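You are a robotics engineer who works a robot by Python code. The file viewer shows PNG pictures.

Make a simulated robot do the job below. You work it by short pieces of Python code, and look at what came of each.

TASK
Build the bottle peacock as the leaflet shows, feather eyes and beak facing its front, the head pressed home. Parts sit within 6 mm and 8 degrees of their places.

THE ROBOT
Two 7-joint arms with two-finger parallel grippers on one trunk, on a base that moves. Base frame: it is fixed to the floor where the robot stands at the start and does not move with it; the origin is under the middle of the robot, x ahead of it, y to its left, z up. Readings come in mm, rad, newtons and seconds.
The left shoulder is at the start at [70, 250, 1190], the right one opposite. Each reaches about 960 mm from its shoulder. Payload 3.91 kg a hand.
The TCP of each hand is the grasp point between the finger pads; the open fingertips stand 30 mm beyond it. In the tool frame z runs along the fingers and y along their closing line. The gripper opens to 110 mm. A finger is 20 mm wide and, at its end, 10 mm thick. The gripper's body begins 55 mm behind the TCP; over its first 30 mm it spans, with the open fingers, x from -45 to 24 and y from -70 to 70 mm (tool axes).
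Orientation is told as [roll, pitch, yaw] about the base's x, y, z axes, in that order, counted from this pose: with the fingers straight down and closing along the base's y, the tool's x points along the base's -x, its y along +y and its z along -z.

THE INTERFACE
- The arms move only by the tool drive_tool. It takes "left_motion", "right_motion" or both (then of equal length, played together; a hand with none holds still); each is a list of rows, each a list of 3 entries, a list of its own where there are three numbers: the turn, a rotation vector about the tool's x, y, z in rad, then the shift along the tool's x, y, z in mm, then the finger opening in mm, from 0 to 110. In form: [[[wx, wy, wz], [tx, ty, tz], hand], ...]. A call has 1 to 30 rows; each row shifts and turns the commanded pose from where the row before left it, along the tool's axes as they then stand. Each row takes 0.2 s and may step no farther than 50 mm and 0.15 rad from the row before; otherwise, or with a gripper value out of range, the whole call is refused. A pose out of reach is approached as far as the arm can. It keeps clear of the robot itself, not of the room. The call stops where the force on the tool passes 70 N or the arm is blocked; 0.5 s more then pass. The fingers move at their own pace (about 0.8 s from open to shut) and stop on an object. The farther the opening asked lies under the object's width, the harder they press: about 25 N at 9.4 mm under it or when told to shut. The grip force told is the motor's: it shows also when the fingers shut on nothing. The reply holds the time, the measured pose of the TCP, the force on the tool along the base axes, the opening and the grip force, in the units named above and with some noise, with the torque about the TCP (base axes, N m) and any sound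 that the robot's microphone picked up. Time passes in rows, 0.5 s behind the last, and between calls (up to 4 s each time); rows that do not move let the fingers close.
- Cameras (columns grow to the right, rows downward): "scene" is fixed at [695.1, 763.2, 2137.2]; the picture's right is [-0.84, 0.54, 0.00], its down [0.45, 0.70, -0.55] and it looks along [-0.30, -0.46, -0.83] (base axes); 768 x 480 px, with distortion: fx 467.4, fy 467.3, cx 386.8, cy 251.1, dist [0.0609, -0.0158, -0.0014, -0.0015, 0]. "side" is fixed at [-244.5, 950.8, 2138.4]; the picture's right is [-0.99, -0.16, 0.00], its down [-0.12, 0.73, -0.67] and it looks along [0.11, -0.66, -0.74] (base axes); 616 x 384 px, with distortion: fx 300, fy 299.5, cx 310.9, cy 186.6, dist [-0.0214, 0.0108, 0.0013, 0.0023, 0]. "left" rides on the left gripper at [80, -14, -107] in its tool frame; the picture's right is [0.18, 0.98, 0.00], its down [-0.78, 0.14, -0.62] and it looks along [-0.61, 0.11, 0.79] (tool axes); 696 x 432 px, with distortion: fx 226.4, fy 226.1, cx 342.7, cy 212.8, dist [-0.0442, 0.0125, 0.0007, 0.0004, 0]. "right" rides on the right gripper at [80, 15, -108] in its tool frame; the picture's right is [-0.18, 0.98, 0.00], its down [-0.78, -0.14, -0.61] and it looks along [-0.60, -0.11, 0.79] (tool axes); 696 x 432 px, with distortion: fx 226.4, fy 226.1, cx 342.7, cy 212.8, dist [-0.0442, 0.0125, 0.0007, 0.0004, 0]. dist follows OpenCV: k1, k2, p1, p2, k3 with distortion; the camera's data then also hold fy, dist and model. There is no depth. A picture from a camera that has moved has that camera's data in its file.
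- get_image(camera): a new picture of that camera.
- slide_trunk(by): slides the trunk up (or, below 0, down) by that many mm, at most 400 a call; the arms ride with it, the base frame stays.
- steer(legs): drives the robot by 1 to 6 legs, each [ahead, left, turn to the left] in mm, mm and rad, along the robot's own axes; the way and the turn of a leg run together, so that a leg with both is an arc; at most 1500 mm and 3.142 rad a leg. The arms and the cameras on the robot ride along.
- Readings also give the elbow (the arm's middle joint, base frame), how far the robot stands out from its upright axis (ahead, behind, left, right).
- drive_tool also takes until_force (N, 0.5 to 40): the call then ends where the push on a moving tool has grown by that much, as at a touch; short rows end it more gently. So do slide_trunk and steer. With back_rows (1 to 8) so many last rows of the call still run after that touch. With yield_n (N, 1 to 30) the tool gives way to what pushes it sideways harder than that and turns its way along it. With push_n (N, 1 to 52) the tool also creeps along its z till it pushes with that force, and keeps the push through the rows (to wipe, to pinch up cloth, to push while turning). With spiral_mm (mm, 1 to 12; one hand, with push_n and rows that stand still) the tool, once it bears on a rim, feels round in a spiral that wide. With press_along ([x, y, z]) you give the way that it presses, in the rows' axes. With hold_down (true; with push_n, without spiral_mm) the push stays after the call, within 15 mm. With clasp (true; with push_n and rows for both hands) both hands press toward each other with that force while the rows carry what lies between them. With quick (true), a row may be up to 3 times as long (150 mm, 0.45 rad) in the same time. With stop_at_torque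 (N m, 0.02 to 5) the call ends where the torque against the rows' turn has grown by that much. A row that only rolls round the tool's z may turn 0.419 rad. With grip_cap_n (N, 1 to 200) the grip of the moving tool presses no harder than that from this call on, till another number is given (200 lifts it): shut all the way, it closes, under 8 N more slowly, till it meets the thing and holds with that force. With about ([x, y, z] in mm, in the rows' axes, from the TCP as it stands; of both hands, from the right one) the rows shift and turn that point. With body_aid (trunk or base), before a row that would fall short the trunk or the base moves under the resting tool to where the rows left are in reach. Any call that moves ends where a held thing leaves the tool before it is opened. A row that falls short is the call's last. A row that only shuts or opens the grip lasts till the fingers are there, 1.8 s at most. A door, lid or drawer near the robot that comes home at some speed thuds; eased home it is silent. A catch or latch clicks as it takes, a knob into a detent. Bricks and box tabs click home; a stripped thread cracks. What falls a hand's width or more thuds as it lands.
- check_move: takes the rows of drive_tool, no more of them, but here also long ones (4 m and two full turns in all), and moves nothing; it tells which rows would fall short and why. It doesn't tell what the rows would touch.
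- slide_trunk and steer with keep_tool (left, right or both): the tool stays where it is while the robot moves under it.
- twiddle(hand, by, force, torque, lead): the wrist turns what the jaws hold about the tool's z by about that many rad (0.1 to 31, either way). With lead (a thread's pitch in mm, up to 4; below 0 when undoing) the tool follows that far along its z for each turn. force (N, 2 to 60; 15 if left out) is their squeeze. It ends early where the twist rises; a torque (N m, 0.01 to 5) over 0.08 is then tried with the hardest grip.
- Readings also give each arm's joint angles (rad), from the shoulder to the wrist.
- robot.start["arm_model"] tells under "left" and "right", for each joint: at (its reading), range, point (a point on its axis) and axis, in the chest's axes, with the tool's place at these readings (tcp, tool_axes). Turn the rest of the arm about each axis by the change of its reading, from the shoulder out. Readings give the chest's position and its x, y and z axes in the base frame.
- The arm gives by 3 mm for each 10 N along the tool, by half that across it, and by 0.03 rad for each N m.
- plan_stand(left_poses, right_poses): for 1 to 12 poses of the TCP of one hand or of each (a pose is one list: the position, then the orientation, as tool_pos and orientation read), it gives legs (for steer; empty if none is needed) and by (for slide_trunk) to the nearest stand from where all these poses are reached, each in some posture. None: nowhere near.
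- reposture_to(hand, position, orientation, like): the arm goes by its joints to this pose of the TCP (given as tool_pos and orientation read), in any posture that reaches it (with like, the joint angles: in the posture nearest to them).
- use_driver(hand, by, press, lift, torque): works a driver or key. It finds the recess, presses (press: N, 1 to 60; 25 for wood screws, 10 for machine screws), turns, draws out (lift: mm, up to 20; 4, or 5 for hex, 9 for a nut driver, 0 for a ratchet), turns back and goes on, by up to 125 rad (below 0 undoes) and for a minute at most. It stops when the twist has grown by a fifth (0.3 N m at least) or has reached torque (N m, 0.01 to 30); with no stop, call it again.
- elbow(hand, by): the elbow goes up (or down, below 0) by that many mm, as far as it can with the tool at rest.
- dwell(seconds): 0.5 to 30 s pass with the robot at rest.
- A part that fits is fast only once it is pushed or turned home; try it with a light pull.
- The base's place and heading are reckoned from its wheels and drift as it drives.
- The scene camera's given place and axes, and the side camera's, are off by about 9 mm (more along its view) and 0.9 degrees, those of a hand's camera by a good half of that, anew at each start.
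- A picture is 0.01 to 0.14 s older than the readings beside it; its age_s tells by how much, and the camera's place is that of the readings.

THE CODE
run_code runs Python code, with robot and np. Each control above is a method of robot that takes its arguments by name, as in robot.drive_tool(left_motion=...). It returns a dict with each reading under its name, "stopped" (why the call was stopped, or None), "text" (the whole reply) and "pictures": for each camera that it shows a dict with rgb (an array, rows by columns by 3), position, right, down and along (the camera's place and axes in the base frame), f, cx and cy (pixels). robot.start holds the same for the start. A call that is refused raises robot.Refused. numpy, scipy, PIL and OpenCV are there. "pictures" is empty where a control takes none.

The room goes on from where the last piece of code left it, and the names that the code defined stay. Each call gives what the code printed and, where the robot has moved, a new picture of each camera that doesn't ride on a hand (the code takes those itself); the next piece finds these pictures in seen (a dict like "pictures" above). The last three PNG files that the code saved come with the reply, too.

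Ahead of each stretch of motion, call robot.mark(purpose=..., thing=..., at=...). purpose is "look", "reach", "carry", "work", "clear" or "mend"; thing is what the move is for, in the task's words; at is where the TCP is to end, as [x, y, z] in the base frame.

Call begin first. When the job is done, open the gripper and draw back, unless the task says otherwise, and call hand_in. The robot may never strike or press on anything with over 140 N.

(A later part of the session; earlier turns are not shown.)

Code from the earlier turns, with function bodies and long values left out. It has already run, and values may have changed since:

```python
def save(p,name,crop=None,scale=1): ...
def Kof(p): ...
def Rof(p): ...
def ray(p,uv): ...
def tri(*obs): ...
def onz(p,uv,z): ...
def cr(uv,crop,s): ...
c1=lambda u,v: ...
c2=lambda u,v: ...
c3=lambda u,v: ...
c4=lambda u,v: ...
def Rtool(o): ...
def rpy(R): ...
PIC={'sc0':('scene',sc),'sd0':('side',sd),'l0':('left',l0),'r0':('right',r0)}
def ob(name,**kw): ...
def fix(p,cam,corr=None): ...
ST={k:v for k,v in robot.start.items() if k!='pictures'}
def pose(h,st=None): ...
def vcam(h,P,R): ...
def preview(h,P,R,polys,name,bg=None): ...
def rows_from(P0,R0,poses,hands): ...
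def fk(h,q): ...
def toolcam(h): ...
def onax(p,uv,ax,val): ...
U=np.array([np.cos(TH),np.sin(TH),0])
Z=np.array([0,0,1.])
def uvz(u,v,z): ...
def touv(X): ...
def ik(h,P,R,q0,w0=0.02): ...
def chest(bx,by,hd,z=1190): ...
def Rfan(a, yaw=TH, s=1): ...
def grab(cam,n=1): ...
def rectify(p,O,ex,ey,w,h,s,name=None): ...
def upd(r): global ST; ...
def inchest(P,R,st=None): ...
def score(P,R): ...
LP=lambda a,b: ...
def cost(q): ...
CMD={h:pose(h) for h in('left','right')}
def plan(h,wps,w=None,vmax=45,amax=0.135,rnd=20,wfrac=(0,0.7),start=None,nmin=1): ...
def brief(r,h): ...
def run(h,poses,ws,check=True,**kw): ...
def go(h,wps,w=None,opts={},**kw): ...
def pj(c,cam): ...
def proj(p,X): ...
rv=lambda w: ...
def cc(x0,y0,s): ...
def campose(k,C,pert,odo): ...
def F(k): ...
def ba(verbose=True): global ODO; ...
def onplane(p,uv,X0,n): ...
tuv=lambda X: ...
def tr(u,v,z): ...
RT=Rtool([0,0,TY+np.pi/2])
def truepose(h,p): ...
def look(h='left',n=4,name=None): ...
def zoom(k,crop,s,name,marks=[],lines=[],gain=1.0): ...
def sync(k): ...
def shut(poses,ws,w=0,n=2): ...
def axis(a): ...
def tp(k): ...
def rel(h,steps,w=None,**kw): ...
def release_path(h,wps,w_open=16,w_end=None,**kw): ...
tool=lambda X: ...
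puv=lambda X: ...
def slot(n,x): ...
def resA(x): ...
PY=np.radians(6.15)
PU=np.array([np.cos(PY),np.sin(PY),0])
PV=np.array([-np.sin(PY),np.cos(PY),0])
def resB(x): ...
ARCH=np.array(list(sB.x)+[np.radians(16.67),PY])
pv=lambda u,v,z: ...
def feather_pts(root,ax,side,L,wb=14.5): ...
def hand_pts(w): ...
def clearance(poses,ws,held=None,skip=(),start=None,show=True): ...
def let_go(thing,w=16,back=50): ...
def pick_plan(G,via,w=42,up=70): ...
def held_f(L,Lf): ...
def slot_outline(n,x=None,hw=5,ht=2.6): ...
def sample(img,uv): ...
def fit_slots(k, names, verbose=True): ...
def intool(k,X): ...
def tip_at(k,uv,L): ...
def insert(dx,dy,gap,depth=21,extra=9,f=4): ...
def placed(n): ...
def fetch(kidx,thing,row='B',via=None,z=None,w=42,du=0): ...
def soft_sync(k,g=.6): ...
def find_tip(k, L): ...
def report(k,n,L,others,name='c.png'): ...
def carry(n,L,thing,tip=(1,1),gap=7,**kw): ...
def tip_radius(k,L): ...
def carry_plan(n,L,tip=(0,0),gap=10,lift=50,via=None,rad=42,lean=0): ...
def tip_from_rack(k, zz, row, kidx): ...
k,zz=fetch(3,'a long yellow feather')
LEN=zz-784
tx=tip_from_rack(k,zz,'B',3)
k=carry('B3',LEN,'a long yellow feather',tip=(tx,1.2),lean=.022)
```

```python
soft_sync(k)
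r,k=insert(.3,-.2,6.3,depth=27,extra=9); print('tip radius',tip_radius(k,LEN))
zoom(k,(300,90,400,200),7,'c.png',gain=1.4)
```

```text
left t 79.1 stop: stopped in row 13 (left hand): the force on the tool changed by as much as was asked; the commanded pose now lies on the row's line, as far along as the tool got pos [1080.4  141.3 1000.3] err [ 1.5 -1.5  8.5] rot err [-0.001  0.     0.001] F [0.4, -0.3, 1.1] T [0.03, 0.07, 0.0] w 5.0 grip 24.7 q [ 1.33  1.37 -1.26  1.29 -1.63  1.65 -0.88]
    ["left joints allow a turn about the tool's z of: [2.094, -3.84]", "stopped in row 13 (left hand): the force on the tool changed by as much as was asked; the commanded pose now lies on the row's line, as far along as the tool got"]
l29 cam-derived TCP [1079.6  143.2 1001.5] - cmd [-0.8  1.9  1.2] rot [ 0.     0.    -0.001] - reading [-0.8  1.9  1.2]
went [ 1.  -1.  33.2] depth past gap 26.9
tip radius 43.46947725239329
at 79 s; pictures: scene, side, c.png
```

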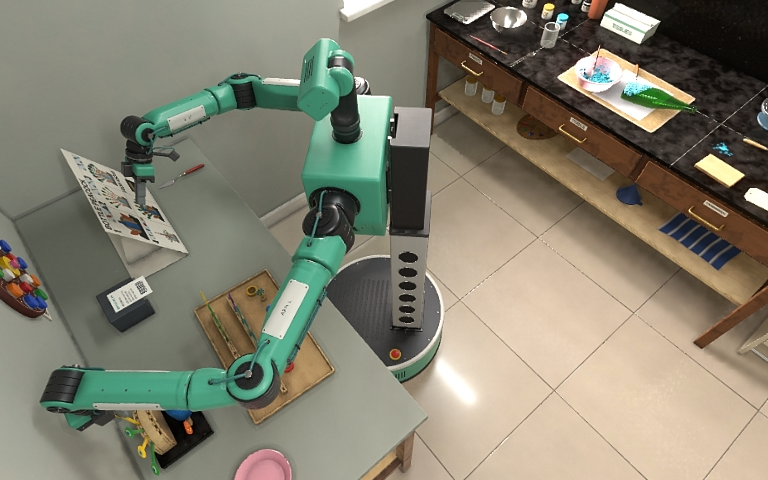

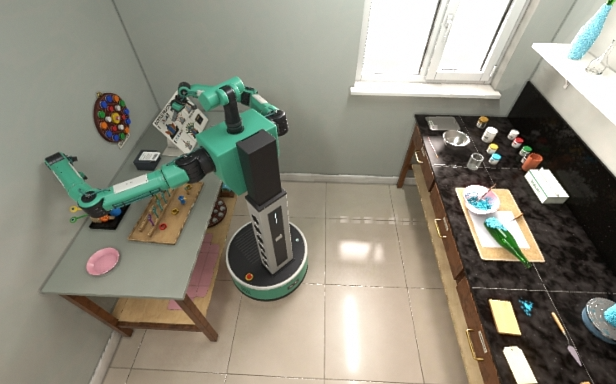

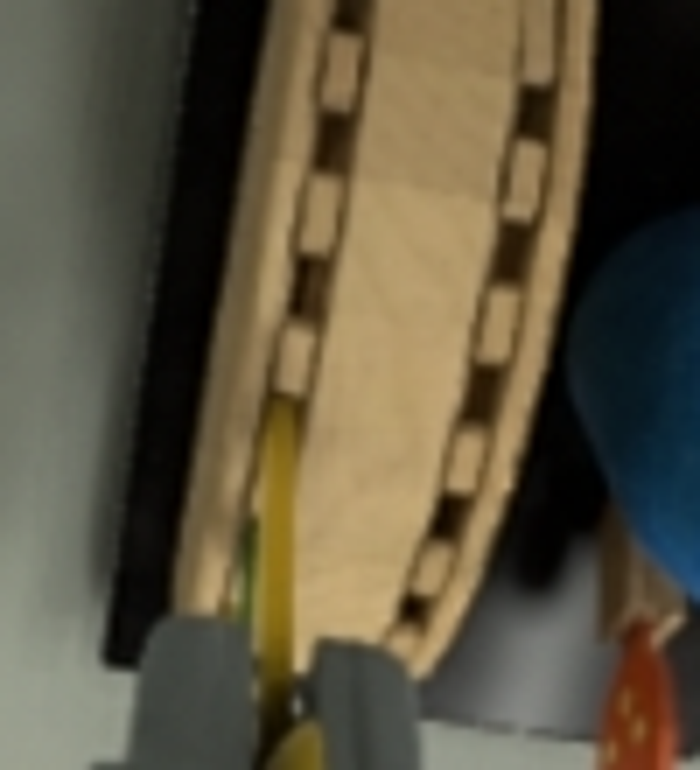

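```python
r=let_go('a long yellow feather',w=18,back=60); placed('B3')
k=look(); soft_sync(k); zoom(k,(280,90,420,260),5,'a.png',gain=1.4)
k,zz=fetch(2,'a long green feather'); zoom(k,(0,0,696,432),1.5,'l.png',gain=1.3)
assert 4<ST['left_width']<6.5
soft_sync(k); LEN=zz-784; tx=tip_from_rack(k,zz,'B',2); print('tx',tx)
k=carry('B2',LEN,'a long green feather',tip=(tx,1.2),lean=.01)
dx,dy,gap=report(k,'B2',LEN,['B1','B0','F2','F1','F0'])
```

```text
left t 81.0 stop: None pos [1081.5  144.6 1060.5] err [ 1.1  1.6 -0.4] rot err [-0.001  0.     0.001] F [0.1, 0.5, -0.1] T [0.01, 0.01, 0.0] w 17.7 grip 0.0 q [ 1.42  1.35 -1.2   1.27 -1.66  1.79 -0.89]
    ["left joints allow a turn about the tool's z of: [2.094, -3.84]"]
l30 cam-derived TCP [1080.7  144.  1063. ] - cmd [0.3 1.  2.1] rot [0.    0.001 0.001] - reading [-0.8 -0.6  2.5]
clear {('hand', 'pB3'): (16.6, 0), ('hand', 'wall'): (19.9, 0)}
left t 84.6 stop: None pos [812.6   1.2 923.8] err [ 1.5 -2.7 -0.2] rot err [-0.003  0.01  -0.002] F [-2.4, 0.4, -0.3] T [0.02, 0.23, -0.01] w 4.7 grip 24.8 q [ 1.18  1.47 -1.39  2.21 -1.72  1.43 -0.11]
    ["left joints allow a turn about the tool's z of: [2.793, -2.967]"]
l31 cam-derived TCP [811.8   2.5 924.1] - cmd [ 0.7 -1.4  0.1] rot [-0.003  0.007 -0.003] - reading [-0.8  1.3  0.3]
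grasp z 923.9556069256457
tx -3.999999999999993
clear {('hand', 'wall'): (19.4, 10), ('held', 'arch'): (7.1, 10), ('held', 'racks'): (2.6, 0)}
left t 87.3 stop: None pos [1085.2   78.6 1025.2] err [-0.2 -1.2  1.2] rot err [-0.002 -0.001 -0.005] F [-0.1, 0.0, -0.9] T [0.01, 0.03, -0.02] w 4.9 grip 25.4 q [ 1.4   1.16 -1.26  1.25 -1.88  1.91 -0.77]
    ["left joints allow a turn about the tool's z of: [2.269, -3.84]"]
l32 cam-derived TCP [1083.6   81.2 1024.5] - cmd [-1.8  1.4  0.5] rot [-0.002  0.    -0.004] - reading [-1.6  2.6 -0.7]
{'B1': ([-1.58, -1.48], np.float64(0.87)), 'B0': ([-1.52, -1.5], np.float64(0.88)), 'F2': ([-1.51, -1.22], np.float64(0.91)), 'F1': ([-1.6, -1.59], np.float64(0.88)), 'F0': ([-1.86, -1.76], np.float64(0.85))}
slot in tool [ -4.31   1.15 146.93] tip -2.6 1.61 139.95560692564572 => dx -1.71 dy -0.46 gap 7.0
at 87 s; pictures: scene, side, a.png, l.png, c.png
```

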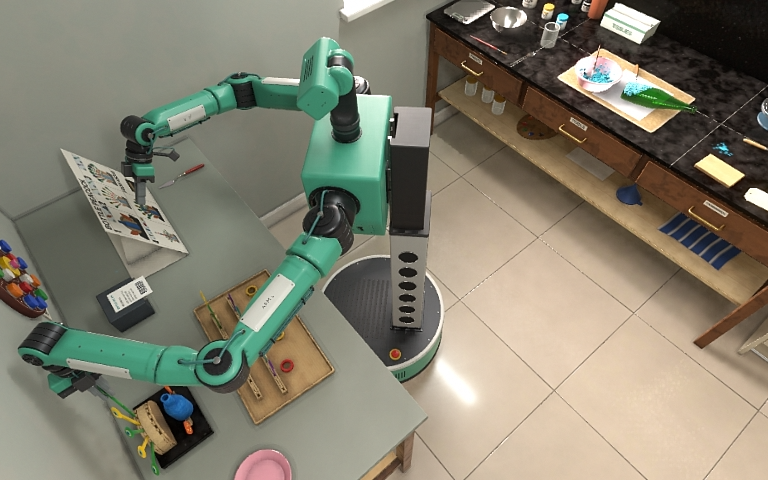

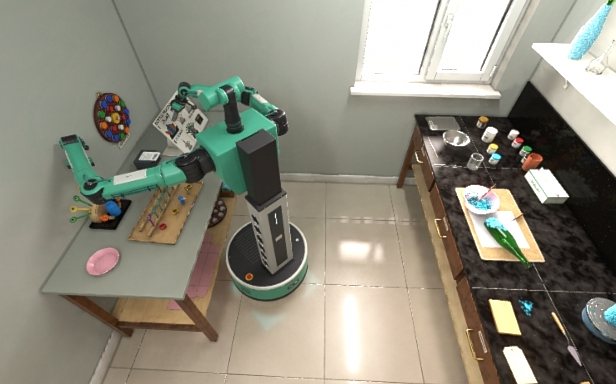

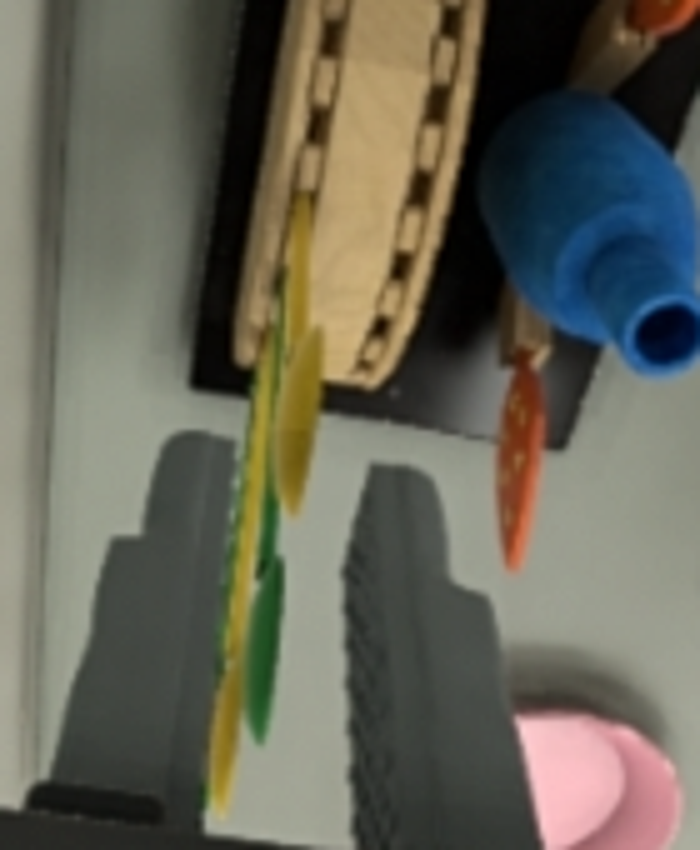

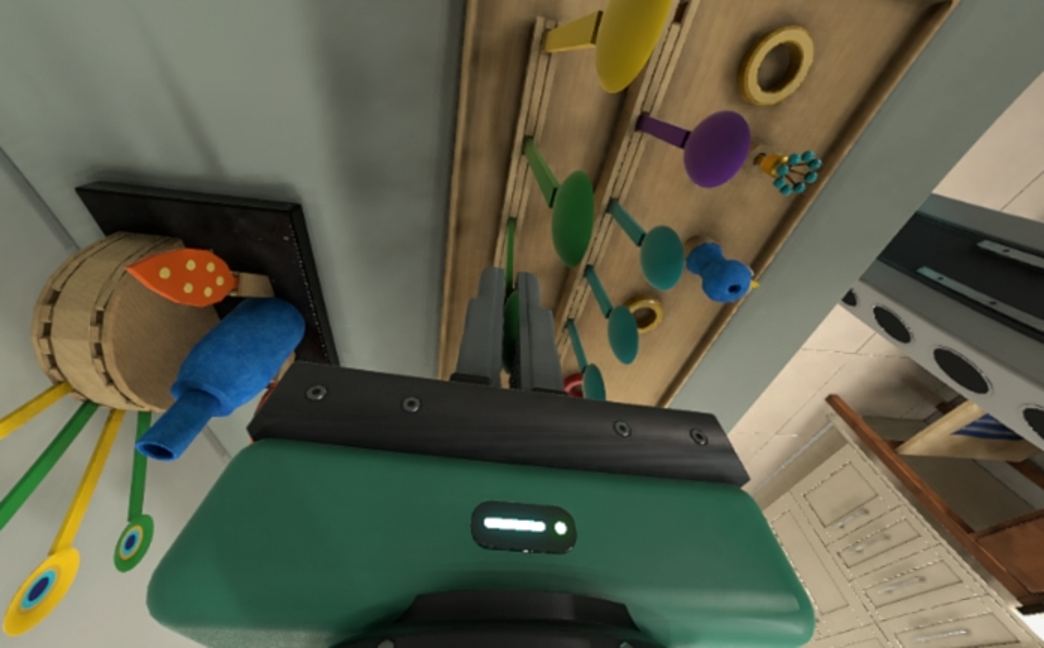

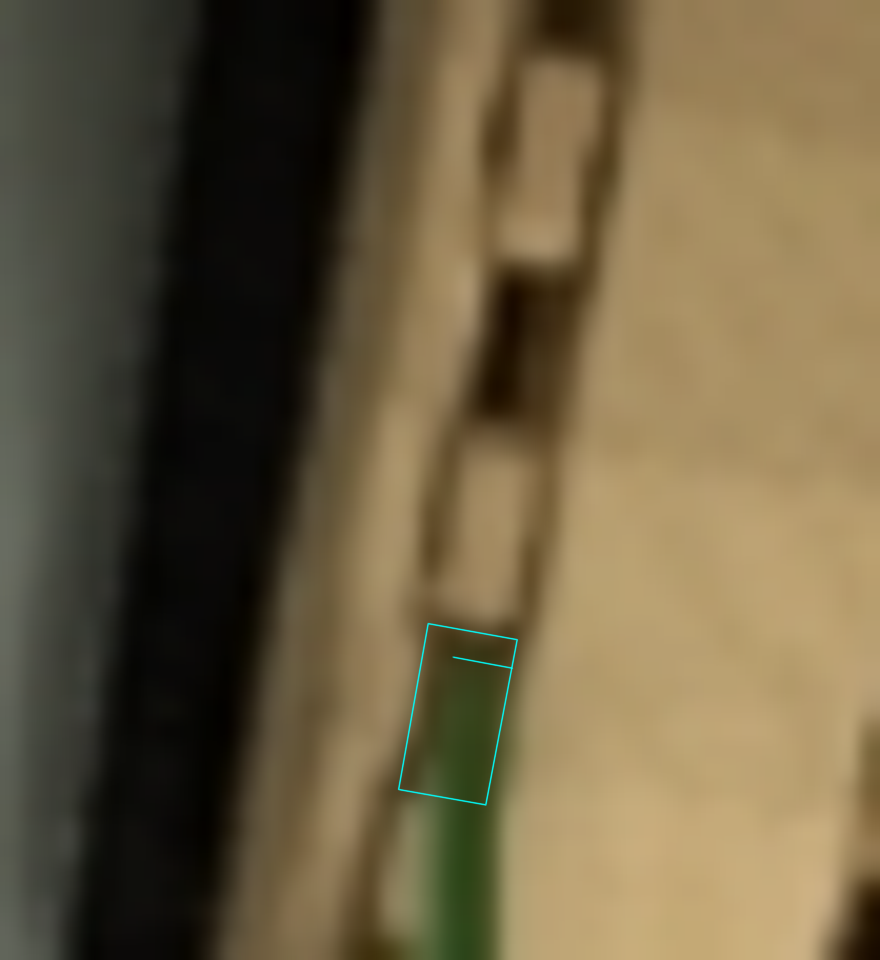

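```python
soft_sync(k)
r,k=insert(-1.2,-.2,7.2,depth=27,extra=9); print('tip radius',tip_radius(k,LEN))
zoom(k,(300,90,400,200),7,'c.png',gain=1.4)
```

```text
left t 90.3 stop: stopped in row 13 (left hand): the force on the tool changed by as much as was asked; the commanded pose now lies on the row's line, as far along as the tool got pos [1084.1   90.6  991.6] err [ 1.  -2.6  8.1] rot err [ 0.005 -0.002 -0.003] F [0.9, 0.1, 1.2] T [0.04, -0.01, -0.02] w 4.9 grip 25.0 q [ 1.34  1.18 -1.27  1.26 -1.88  1.84 -0.77]
    ["left joints allow a turn about the tool's z of: [2.269, -3.84]", "stopped in row 13 (left hand): the force on the tool changed by as much as was asked; the commanded pose now lies on the row's line, as far along as the tool got"]
l33 cam-derived TCP [1083.4   91.4  992. ] - cmd [-0.7  0.8  0.4] rot [-0.001  0.001  0.   ] - reading [-0.7  0.8  0.4]
went [-1.4 -0.5 34.6] depth past gap 27.4
tip radius 42.98782212362711
at 90 s; pictures: scene, side, c.png
```

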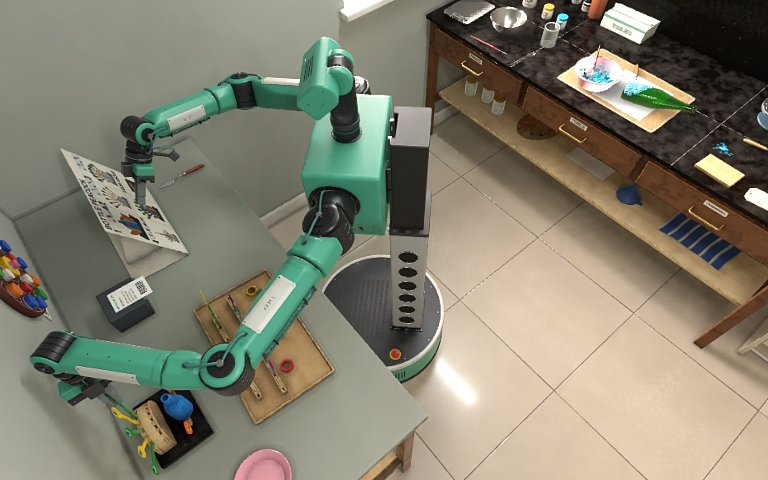

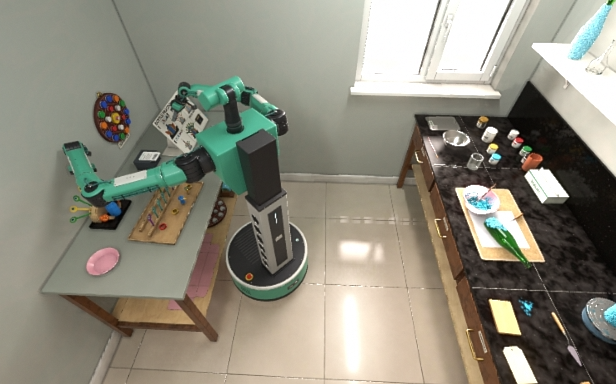

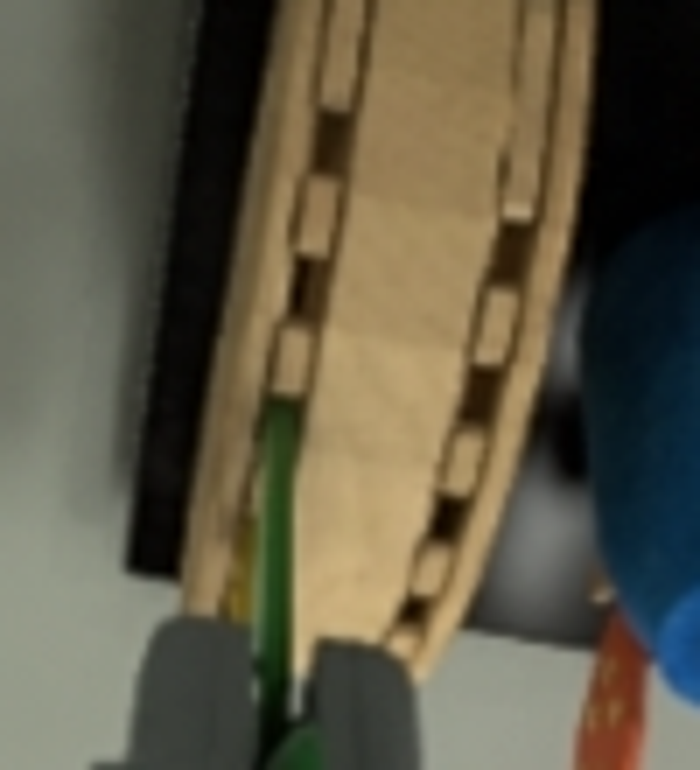

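```python
for uu in(1150,1160):
    print(uu,[touv(onplane(F('l0'),c4(*uv),U*uu,U)).round() for uv in[(187,650),(160,610),(150,718),(80,785),(0,843)]], [touv(onplane(F('sd0'),c2(*uv),U*uu,U)).round() for uv in[(143,260),(165,360),(230,428),(165,180)]])
print('beads',[touv(onplane(F('l0'),c4(*uv),U*1138,U)).round() for uv in[(144,644),(126,689),(62,755),(124,620)]])
for n in('B1','B0','F0'):
    X,ang=slot(n,ARCH); L=140 if n[0]=='B' else 114
    for d in(-27,7,25,42):
        P=X+axis(ang)*(L+d); R=Rfan(ang,PY); q,e,er,pts=ik('left',*inchest(P,R),np.array(ST['left_joint angles']))
        print(n,d,'wrist',touv(P+axis(ang)*190).round(),round(e,1),q.round(2))
```

```text
1150 [array([1150., -367.,  973.]), array([1150., -449.,  921.]), array([1150., -342., 1052.]), array([1150., -352., 1112.]), array([1150., -373., 1152.])] [array([1150., -380., 1176.]), array([1150., -337., 1093.]), array([1150., -359.,  991.]), array([1150., -456., 1214.])]
1160 [array([1160., -377.,  969.]), array([1160., -460.,  915.]), array([1160., -351., 1049.]), array([1160., -361., 1110.]), array([1160., -383., 1150.])] [array([1160., -390., 1169.]), array([1160., -347., 1085.]), array([1160., -370.,  982.]), array([1160., -467., 1207.])]
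beads [array([1138., -414.,  973.]), array([1138., -385., 1026.]), array([1138., -385., 1090.]), array([1138., -468.,  942.])]
B1 -27 wrist [1085. -179. 1129.] 0.0 [ 1.41  0.98 -1.47  1.12 -2.01  1.96 -0.72]
B1 7 wrist [1085. -197. 1157.] 0.0 [ 1.55  0.95 -1.63  1.1  -1.92  1.96 -0.71]
B1 25 wrist [1085. -207. 1172.] 0.0 [ 1.61  0.92 -1.7   1.08 -1.87  1.96 -0.7 ]
B1 42 wrist [1085. -217. 1187.] 0.0 [ 1.67  0.9  -1.76  1.06 -1.83  1.96 -0.7 ]
B0 -27 wrist [1084. -260. 1057.] 0.0 [ 1.5   0.74 -1.88  0.88 -1.92  1.96 -0.7 ]
B0 7 wrist [1084. -286. 1079.] 0.0 [ 1.57  0.67 -1.98  0.83 -1.83  1.96 -0.71]
B0 25 wrist [1084. -299. 1090.] 0.0 [ 1.6   0.63 -2.03  0.79 -1.79  1.96 -0.72]
B0 42 wrist [1084. -312. 1101.] 0.0 [ 1.62  0.59 -2.08  0.75 -1.75  1.96 -0.73]
F0 -27 wrist [1056. -204. 1077.] 0.0 [ 1.45  0.95 -1.69  1.17 -1.95  1.96 -0.6 ]
F0 7 wrist [1056. -227. 1102.] 0.0 [ 1.57  0.9  -1.82  1.15 -1.86  1.96 -0.59]
F0 25 wrist [1056. -239. 1115.] 0.0 [ 1.62  0.87 -1.88  1.13 -1.82  1.96 -0.59]
F0 42 wrist [1056. -250. 1128.] 0.0 [ 1.66  0.84 -1.93  1.11 -1.77  1.96 -0.59]
at 90 s; pictures: none, as the robot has not moved
```

```python
r=let_go('a long green feather',w=18,back=60); placed('B2')
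k=look(); soft_sync(k); zoom(k,(280,90,420,260),5,'a.png',gain=1.4)
k,zz=fetch(0,'a long yellow feather',du=-1.2,w=46); zoom(k,(0,0,696,432),1.5,'l.png',gain=1.3)
assert 4<ST['left_width']<6.5
soft_sync(k); LEN=zz-784; tx=tip_from_rack(k,zz,'B',0); print('tx',tx)
k=carry('B1',LEN,'a long yellow feather',tip=(tx,1.2),rad=34)
dx,dy,gap=report(k,'B1',LEN,['B0','F2','F1','F0'])
```

```text
left t 92.1 stop: None pos [1088.    72.9 1049.3] err [ 2.1 -0.9  0.1] rot err [ 0.003  0.001 -0.003] F [0.1, -0.3, -0.4] T [0.02, -0.01, 0.01] w 17.8 grip 0.0 q [ 1.44  1.14 -1.24  1.23 -1.9   1.96 -0.78]
    ["left joints allow a turn about the tool's z of: [2.094, -3.665]"]
l34 cam-derived TCP [1087.8   74.7 1051. ] - cmd [1.9 0.9 1.8] rot [ 0.003  0.001 -0.003] - reading [-0.2  1.8  1.7]
clear {('hand', 'pB2'): (16.0, 0)}
left t 95.9 stop: None pos [ 815.5 -100.7  922.2] err [ 0.3 -0.5 -1.8] rot err [ 0.003 -0.006  0.005] F [0.0, -1.1, 0.5] T [-0.04, -0.04, -0.03] w 4.6 grip 25.4 q [ 1.13  1.17 -1.28  2.1  -1.78  1.56  0.06]
    ["left joints allow a turn about the tool's z of: [2.967, -2.967]"]
l35 cam-derived TCP [ 813.9 -100.5  922.5] - cmd [-1.3 -0.3 -1.5] rot [ 0.002 -0.005  0.005] - reading [-1.6  0.2  0.3]
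grasp z 922.3441904779818
tx -0.9999999999999893
clear {('hand', 'wall'): (21.9, 11), ('held', 'arch'): (6.9, 11), ('held', 'racks'): (1.1, 0)}
left t 98.8 stop: None pos [1091.4   25.4  998.5] err [ 1.7 -1.4  1.8] rot err [ 0.001  0.002 -0.002] F [-0.3, -0.5, 0.5] T [0.0, 0.0, 0.03] w 4.6 grip 25.0 q [ 1.74  0.93 -1.98  1.11 -1.71  1.84 -0.67]
    ["left joints allow a turn about the tool's z of: [2.269, -3.665]"]
l36 cam-derived TCP [1090.    27.   999.6] - cmd [0.3 0.3 2.9] rot [-0.002  0.002 -0.001] - reading [-1.4  1.6  1.1]
{'B0': ([-1.8, -1.53], np.float64(0.88)), 'F2': ([-2.68, -1.72], np.float64(0.9)), 'F1': ([-2.2, -1.61], np.float64(0.88)), 'F0': ([-2.01, -1.84], np.float64(0.84))}
slot in tool [ -1.62   3.07 147.66] tip 1.4 2.49 138.34419047798178 => dx -3.02 dy 0.57 gap 9.3
at 99 s; pictures: scene, side, a.png, l.png, c.png
```

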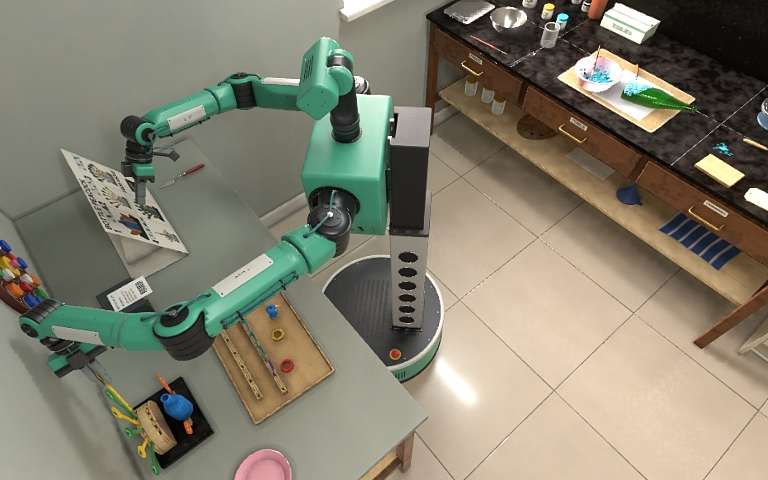

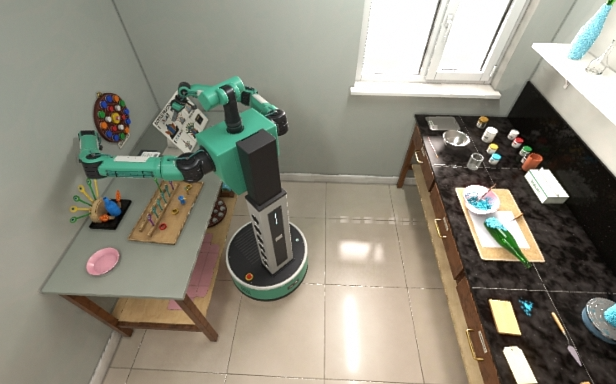

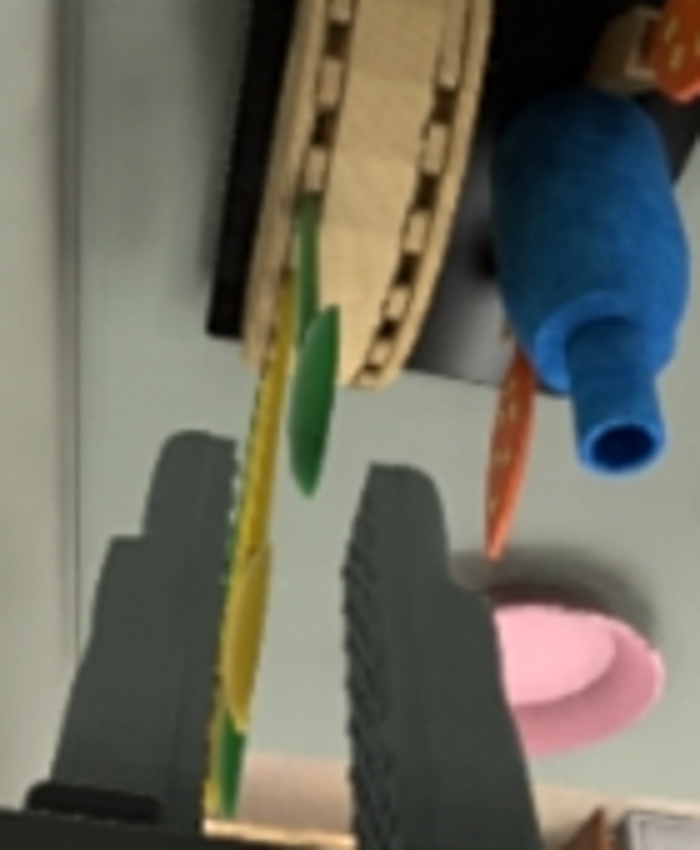

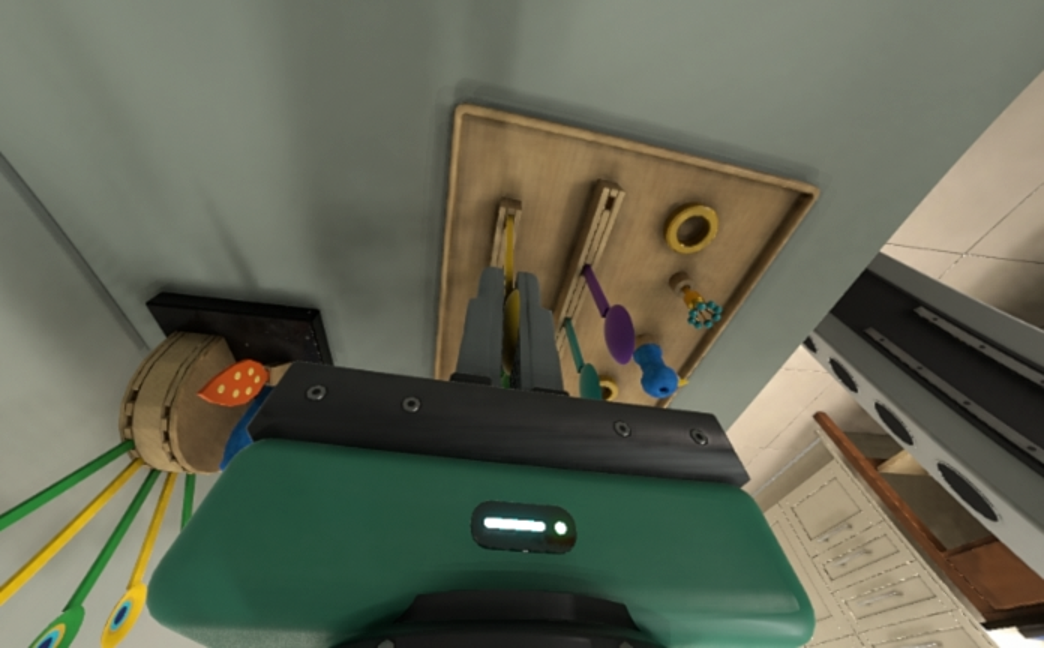

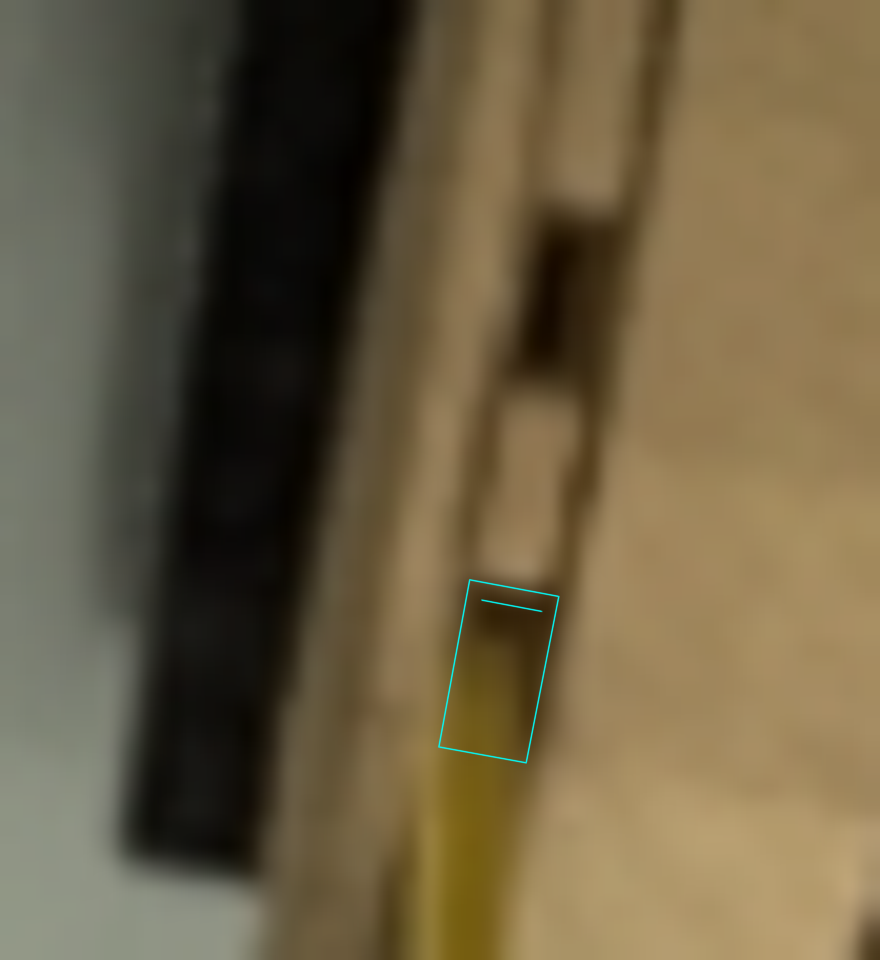

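```python
soft_sync(k)
r=rel('left',[(-.6,1.1,3.2),(-.3,.6,2.8)]); k=look()
dx,dy,gap=report(k,'B1',LEN,['B0','F2','F1','F0'])
```

```text
left t 99.6 stop: None pos [1088.3   30.   993.4] err [ 0.1 -0.3 -0.2] rot err [ 0.001  0.001 -0.001] F [-0.3, -0.2, 0.4] T [-0.01, -0.03, 0.0] w 4.6 grip 24.8 q [ 1.74  0.94 -1.98  1.13 -1.72  1.83 -0.66]
    ["left joints allow a turn about the tool's z of: [2.269, -3.665]"]
l37 cam-derived TCP [1088.3   30.   994. ] - cmd [ 0.1 -0.3  0.4] rot [-0.    -0.    -0.003] - reading [-0.  -0.   0.6]
{'B0': ([-0.92, -0.73], np.float64(0.86)), 'F2': ([-1.46, -0.5], np.float64(0.91)), 'F1': ([-1.15, -0.81], np.float64(0.87)), 'F0': ([-0.98, -1.12], np.float64(0.83))}
slot in tool [ -0.86   1.14 141.3 ] tip 0.6 0.97 138.34419047798178 => dx -1.46 dy 0.17 gap 3.0
at 100 s; pictures: scene, side, c.png
```

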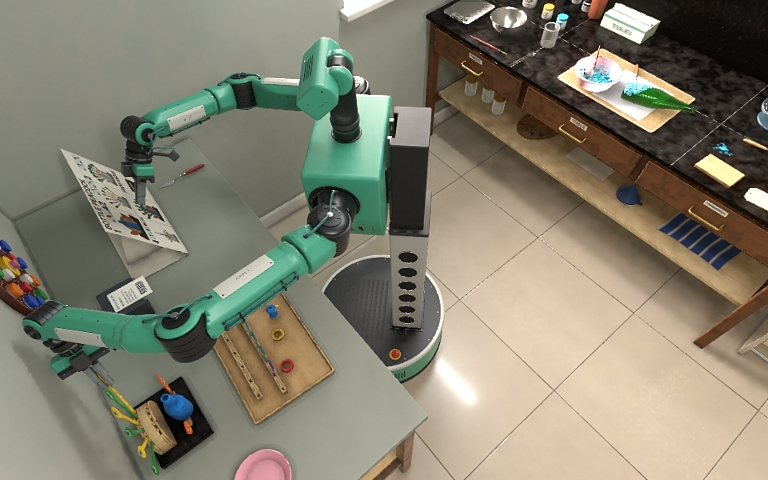

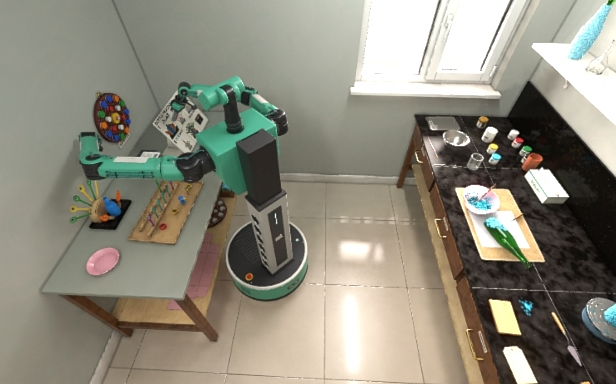

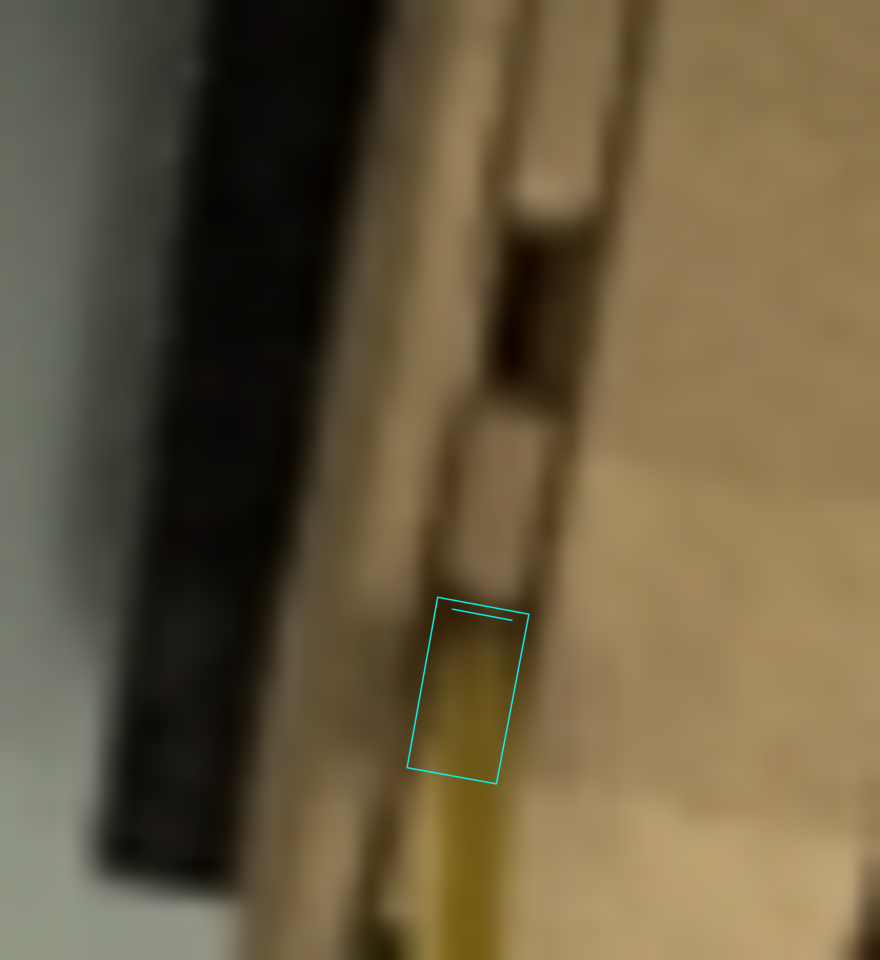

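```python
r,k=insert(0,0,3,depth=27,extra=9); print('tip radius',tip_radius(k,LEN))
zoom(k,(300,90,400,200),7,'c.png',gain=1.4)
```

```text
left t 102.2 stop: stopped in row 11 (left hand): the force on the tool changed by as much as was asked; the commanded pose now lies on the row's line, as far along as the tool got pos [1087.9   45.4  969.5] err [ 2.  -6.2  8.5] rot err [ 0.002 -0.004  0.002] F [0.7, -1.2, 2.1] T [0.03, -0.1, -0.12] w 4.6 grip 24.5 q [ 1.71  0.97 -1.98  1.15 -1.73  1.79 -0.65]
    ["left joints allow a turn about the tool's z of: [2.269, -3.665]", "stopped in row 11 (left hand): the force on the tool changed by as much as was asked; the commanded pose now lies on the row's line, as far along as the tool got"]
l38 cam-derived TCP [1086.5   45.   971. ] - cmd [-1.4 -0.4  1.5] rot [ 0.    -0.002  0.002] - reading [-1.4 -0.4  1.5]
went [ 0.4 -0.7 27.7] depth past gap 24.7
tip radius 44.767985121317494
at 102 s; pictures: scene, side, c.png
```

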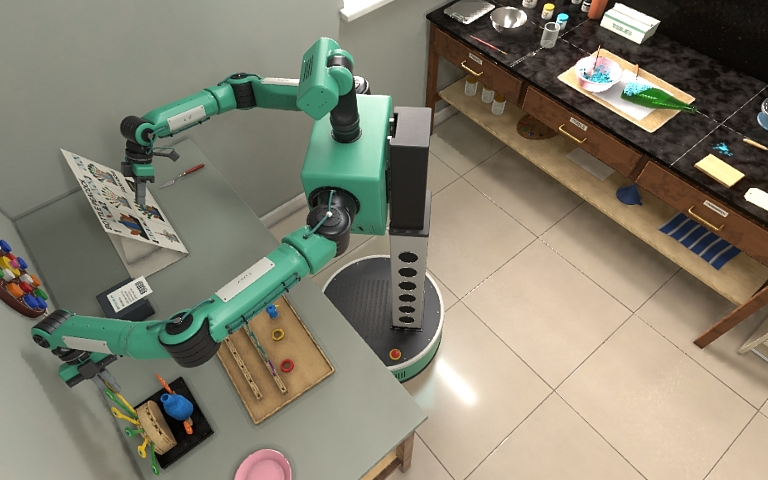

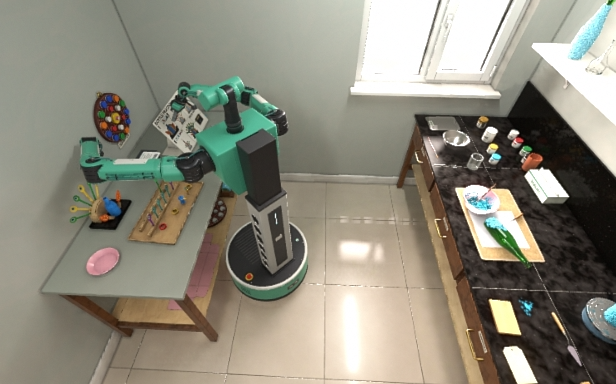

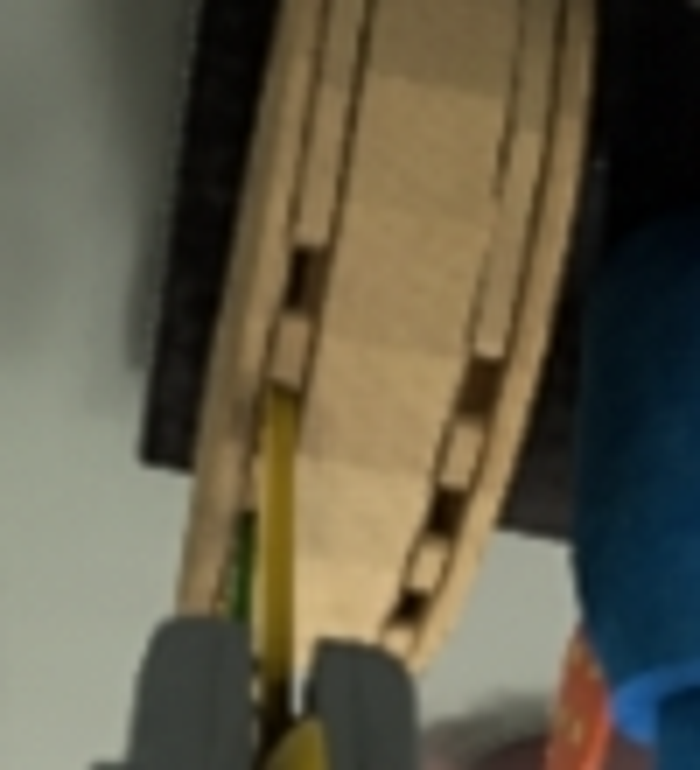

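```python
r=let_go('a long yellow feather',w=18,back=60); placed('B1')
k=look(); soft_sync(k); zoom(k,(280,90,420,260),5,'a.png',gain=1.4)
k,zz=fetch(1,'a long green feather',du=-1.2,w=46); zoom(k,(0,0,696,432),1.5,'l.png',gain=1.3)
assert 4<ST['left_width']<6.5
soft_sync(k); LEN=zz-784; tx=tip_from_rack(k,zz,'B',1); print('tx',tx)
k=carry('B0',LEN,'a long green feather',tip=(tx,1.6),rad=27)
dx,dy,gap=report(k,'B0',LEN,['F1','F0'])
```

```text
left t 104.0 stop: None pos [1091.    11.7 1020. ] err [ 0.9 -0.9 -0.6] rot err [ 0.    -0.002  0.001] F [-0.2, -0.3, -0.1] T [-0.02, 0.02, -0.01] w 17.7 grip 0.0 q [ 1.76  0.91 -1.96  1.1  -1.71  1.88 -0.66]
    ["left joints allow a turn about the tool's z of: [2.269, -3.665]"]
l39 cam-derived TCP [1089.4   12.8 1020.7] - cmd [-0.7  0.1  0.1] rot [-0.001 -0.004  0.003] - reading [-1.6  1.1  0.7]
clear {('hand', 'pB1'): (14.9, 0)}
left t 107.5 stop: None pos [813.7 -48.3 923.6] err [ 1.1 -0.1 -0.4] rot err [-0.002  0.003 -0.   ] F [0.0, -0.1, 0.4] T [0.01, -0.01, 0.01] w 4.9 grip 25.3 q [ 1.68  1.31 -1.93  2.16 -1.69  1.34  0.  ]
    ["left joints allow a turn about the tool's z of: [2.967, -2.967]"]
l40 cam-derived TCP [812.4 -46.9 923.3] - cmd [-0.2  1.3 -0.7] rot [-0.002  0.004 -0.001] - reading [-1.3  1.4 -0.3]
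grasp z 923.474776700808
tx -2.5999999999999908
clear {('hand', 'wall'): (21.7, 11), ('held', 'arch'): (7.3, 11), ('held', 'racks'): (2.2, 0)}
left t 110.4 stop: None pos [1095.7  -20.6  953.1] err [ 0.4  0.6 -1.3] rot err [-0.005 -0.001  0.004] F [-0.5, 0.6, -0.1] T [0.02, 0.01, -0.02] w 4.9 grip 25.2 q [ 1.66  0.65 -2.19  0.86 -1.67  1.88 -0.68]
    ["left joints allow a turn about the tool's z of: [2.269, -3.665]"]
l41 cam-derived TCP [1096.7  -19.9  955. ] - cmd [1.4 1.4 0.6] rot [-0.004 -0.001  0.003] - reading [1.  0.7 1.9]
{'F1': ([-2.75, 2.14], np.float64(0.89)), 'F0': ([-2.17, 1.94], np.float64(0.88))}
slot in tool [ -4.44   0.85 145.92] tip -2.0 1.13 139.47477670080798 => dx -2.44 dy -0.28 gap 6.4
at 110 s; pictures: scene, side, a.png, l.png, c.png
```

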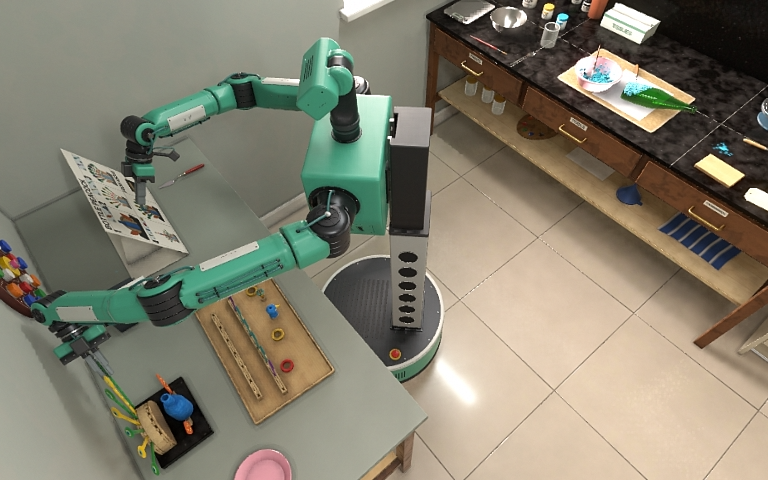

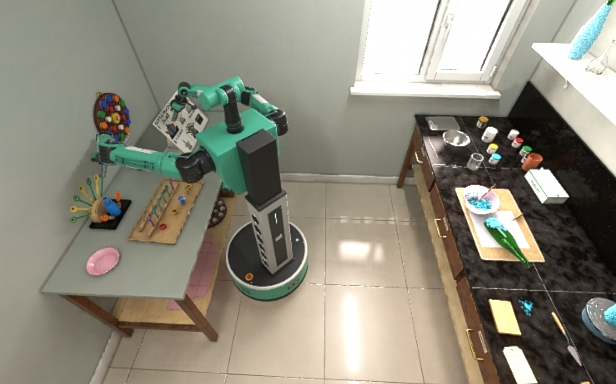

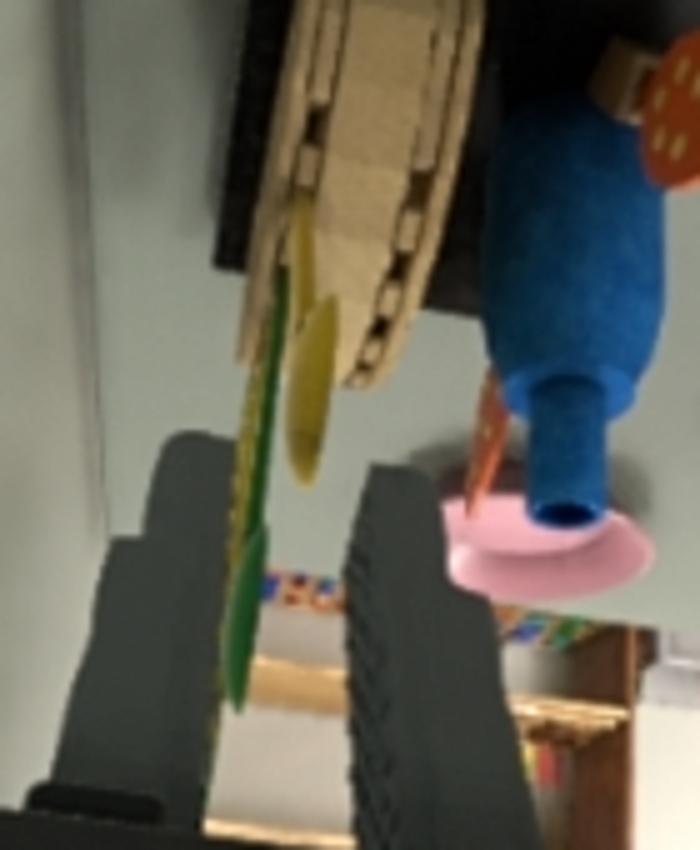

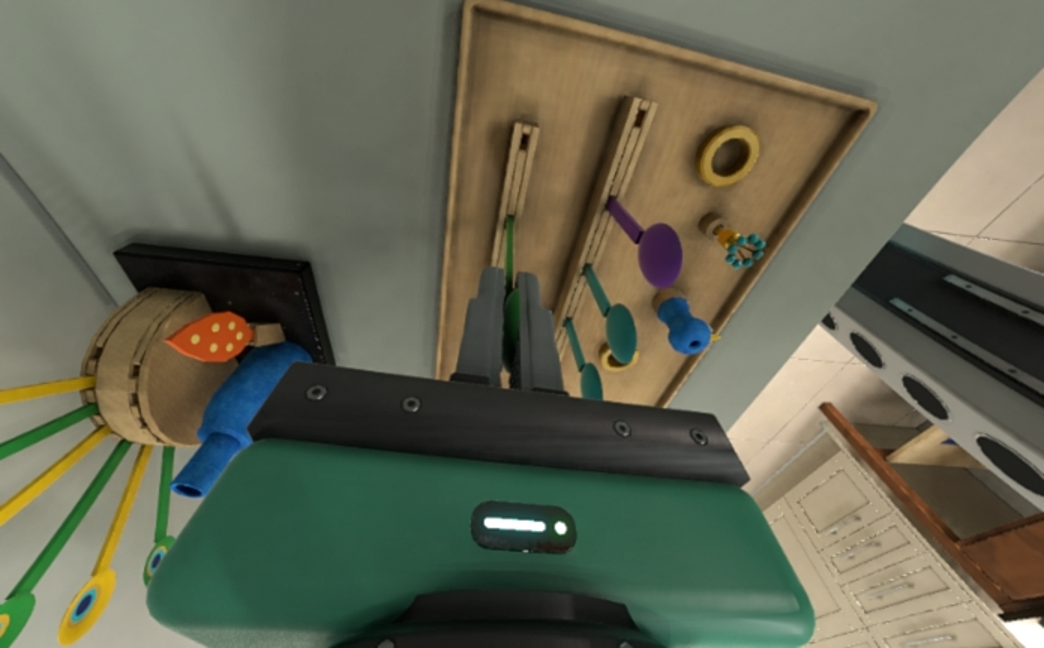

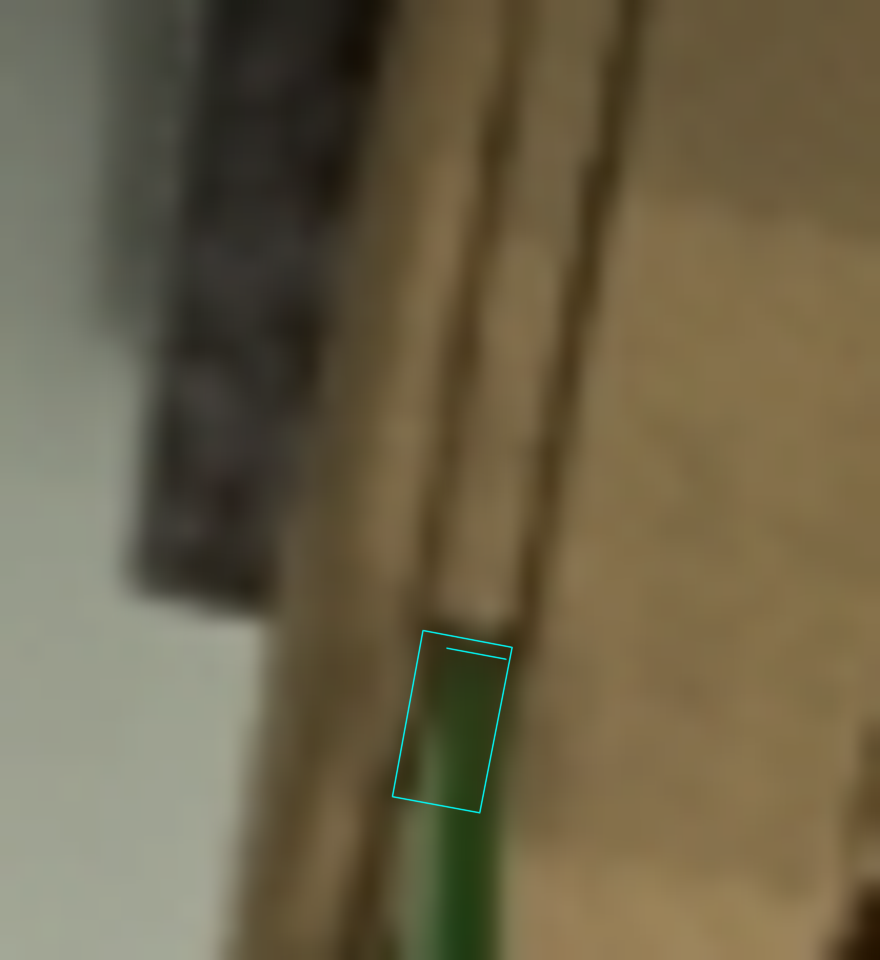

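```python
soft_sync(k)
r,k=insert(-1.5,-.1,6.4,depth=27,extra=9); print('tip radius',tip_radius(k,LEN))
zoom(k,(300,90,400,200),7,'c.png',gain=1.4)
```

```text
left t 113.5 stop: stopped in row 13 (left hand): the force on the tool changed by as much as was asked; the commanded pose now lies on the row's line, as far along as the tool got pos [1091.5    4.6  933.9] err [-0.8 -8.   5.8] rot err [-0.001  0.     0.002] F [0.1, 0.3, -0.1] T [0.0, 0.0, -0.03] w 4.9 grip 24.6 q [ 1.64  0.71 -2.2   0.92 -1.69  1.85 -0.65]
    ["left joints allow a turn about the tool's z of: [2.269, -3.665]", "stopped in row 13 (left hand): the force on the tool changed by as much as was asked; the commanded pose now lies on the row's line, as far along as the tool got"]
l42 cam-derived TCP [1090.9    6.   935.1] - cmd [-0.6  1.4  1.2] rot [-0.001 -0.001  0.   ] - reading [-0.6  1.4  1.2]
went [-1.8  1.8 32.8] depth past gap 26.4
tip radius 43.70451185871877
at 113 s; pictures: scene, side, c.png
```

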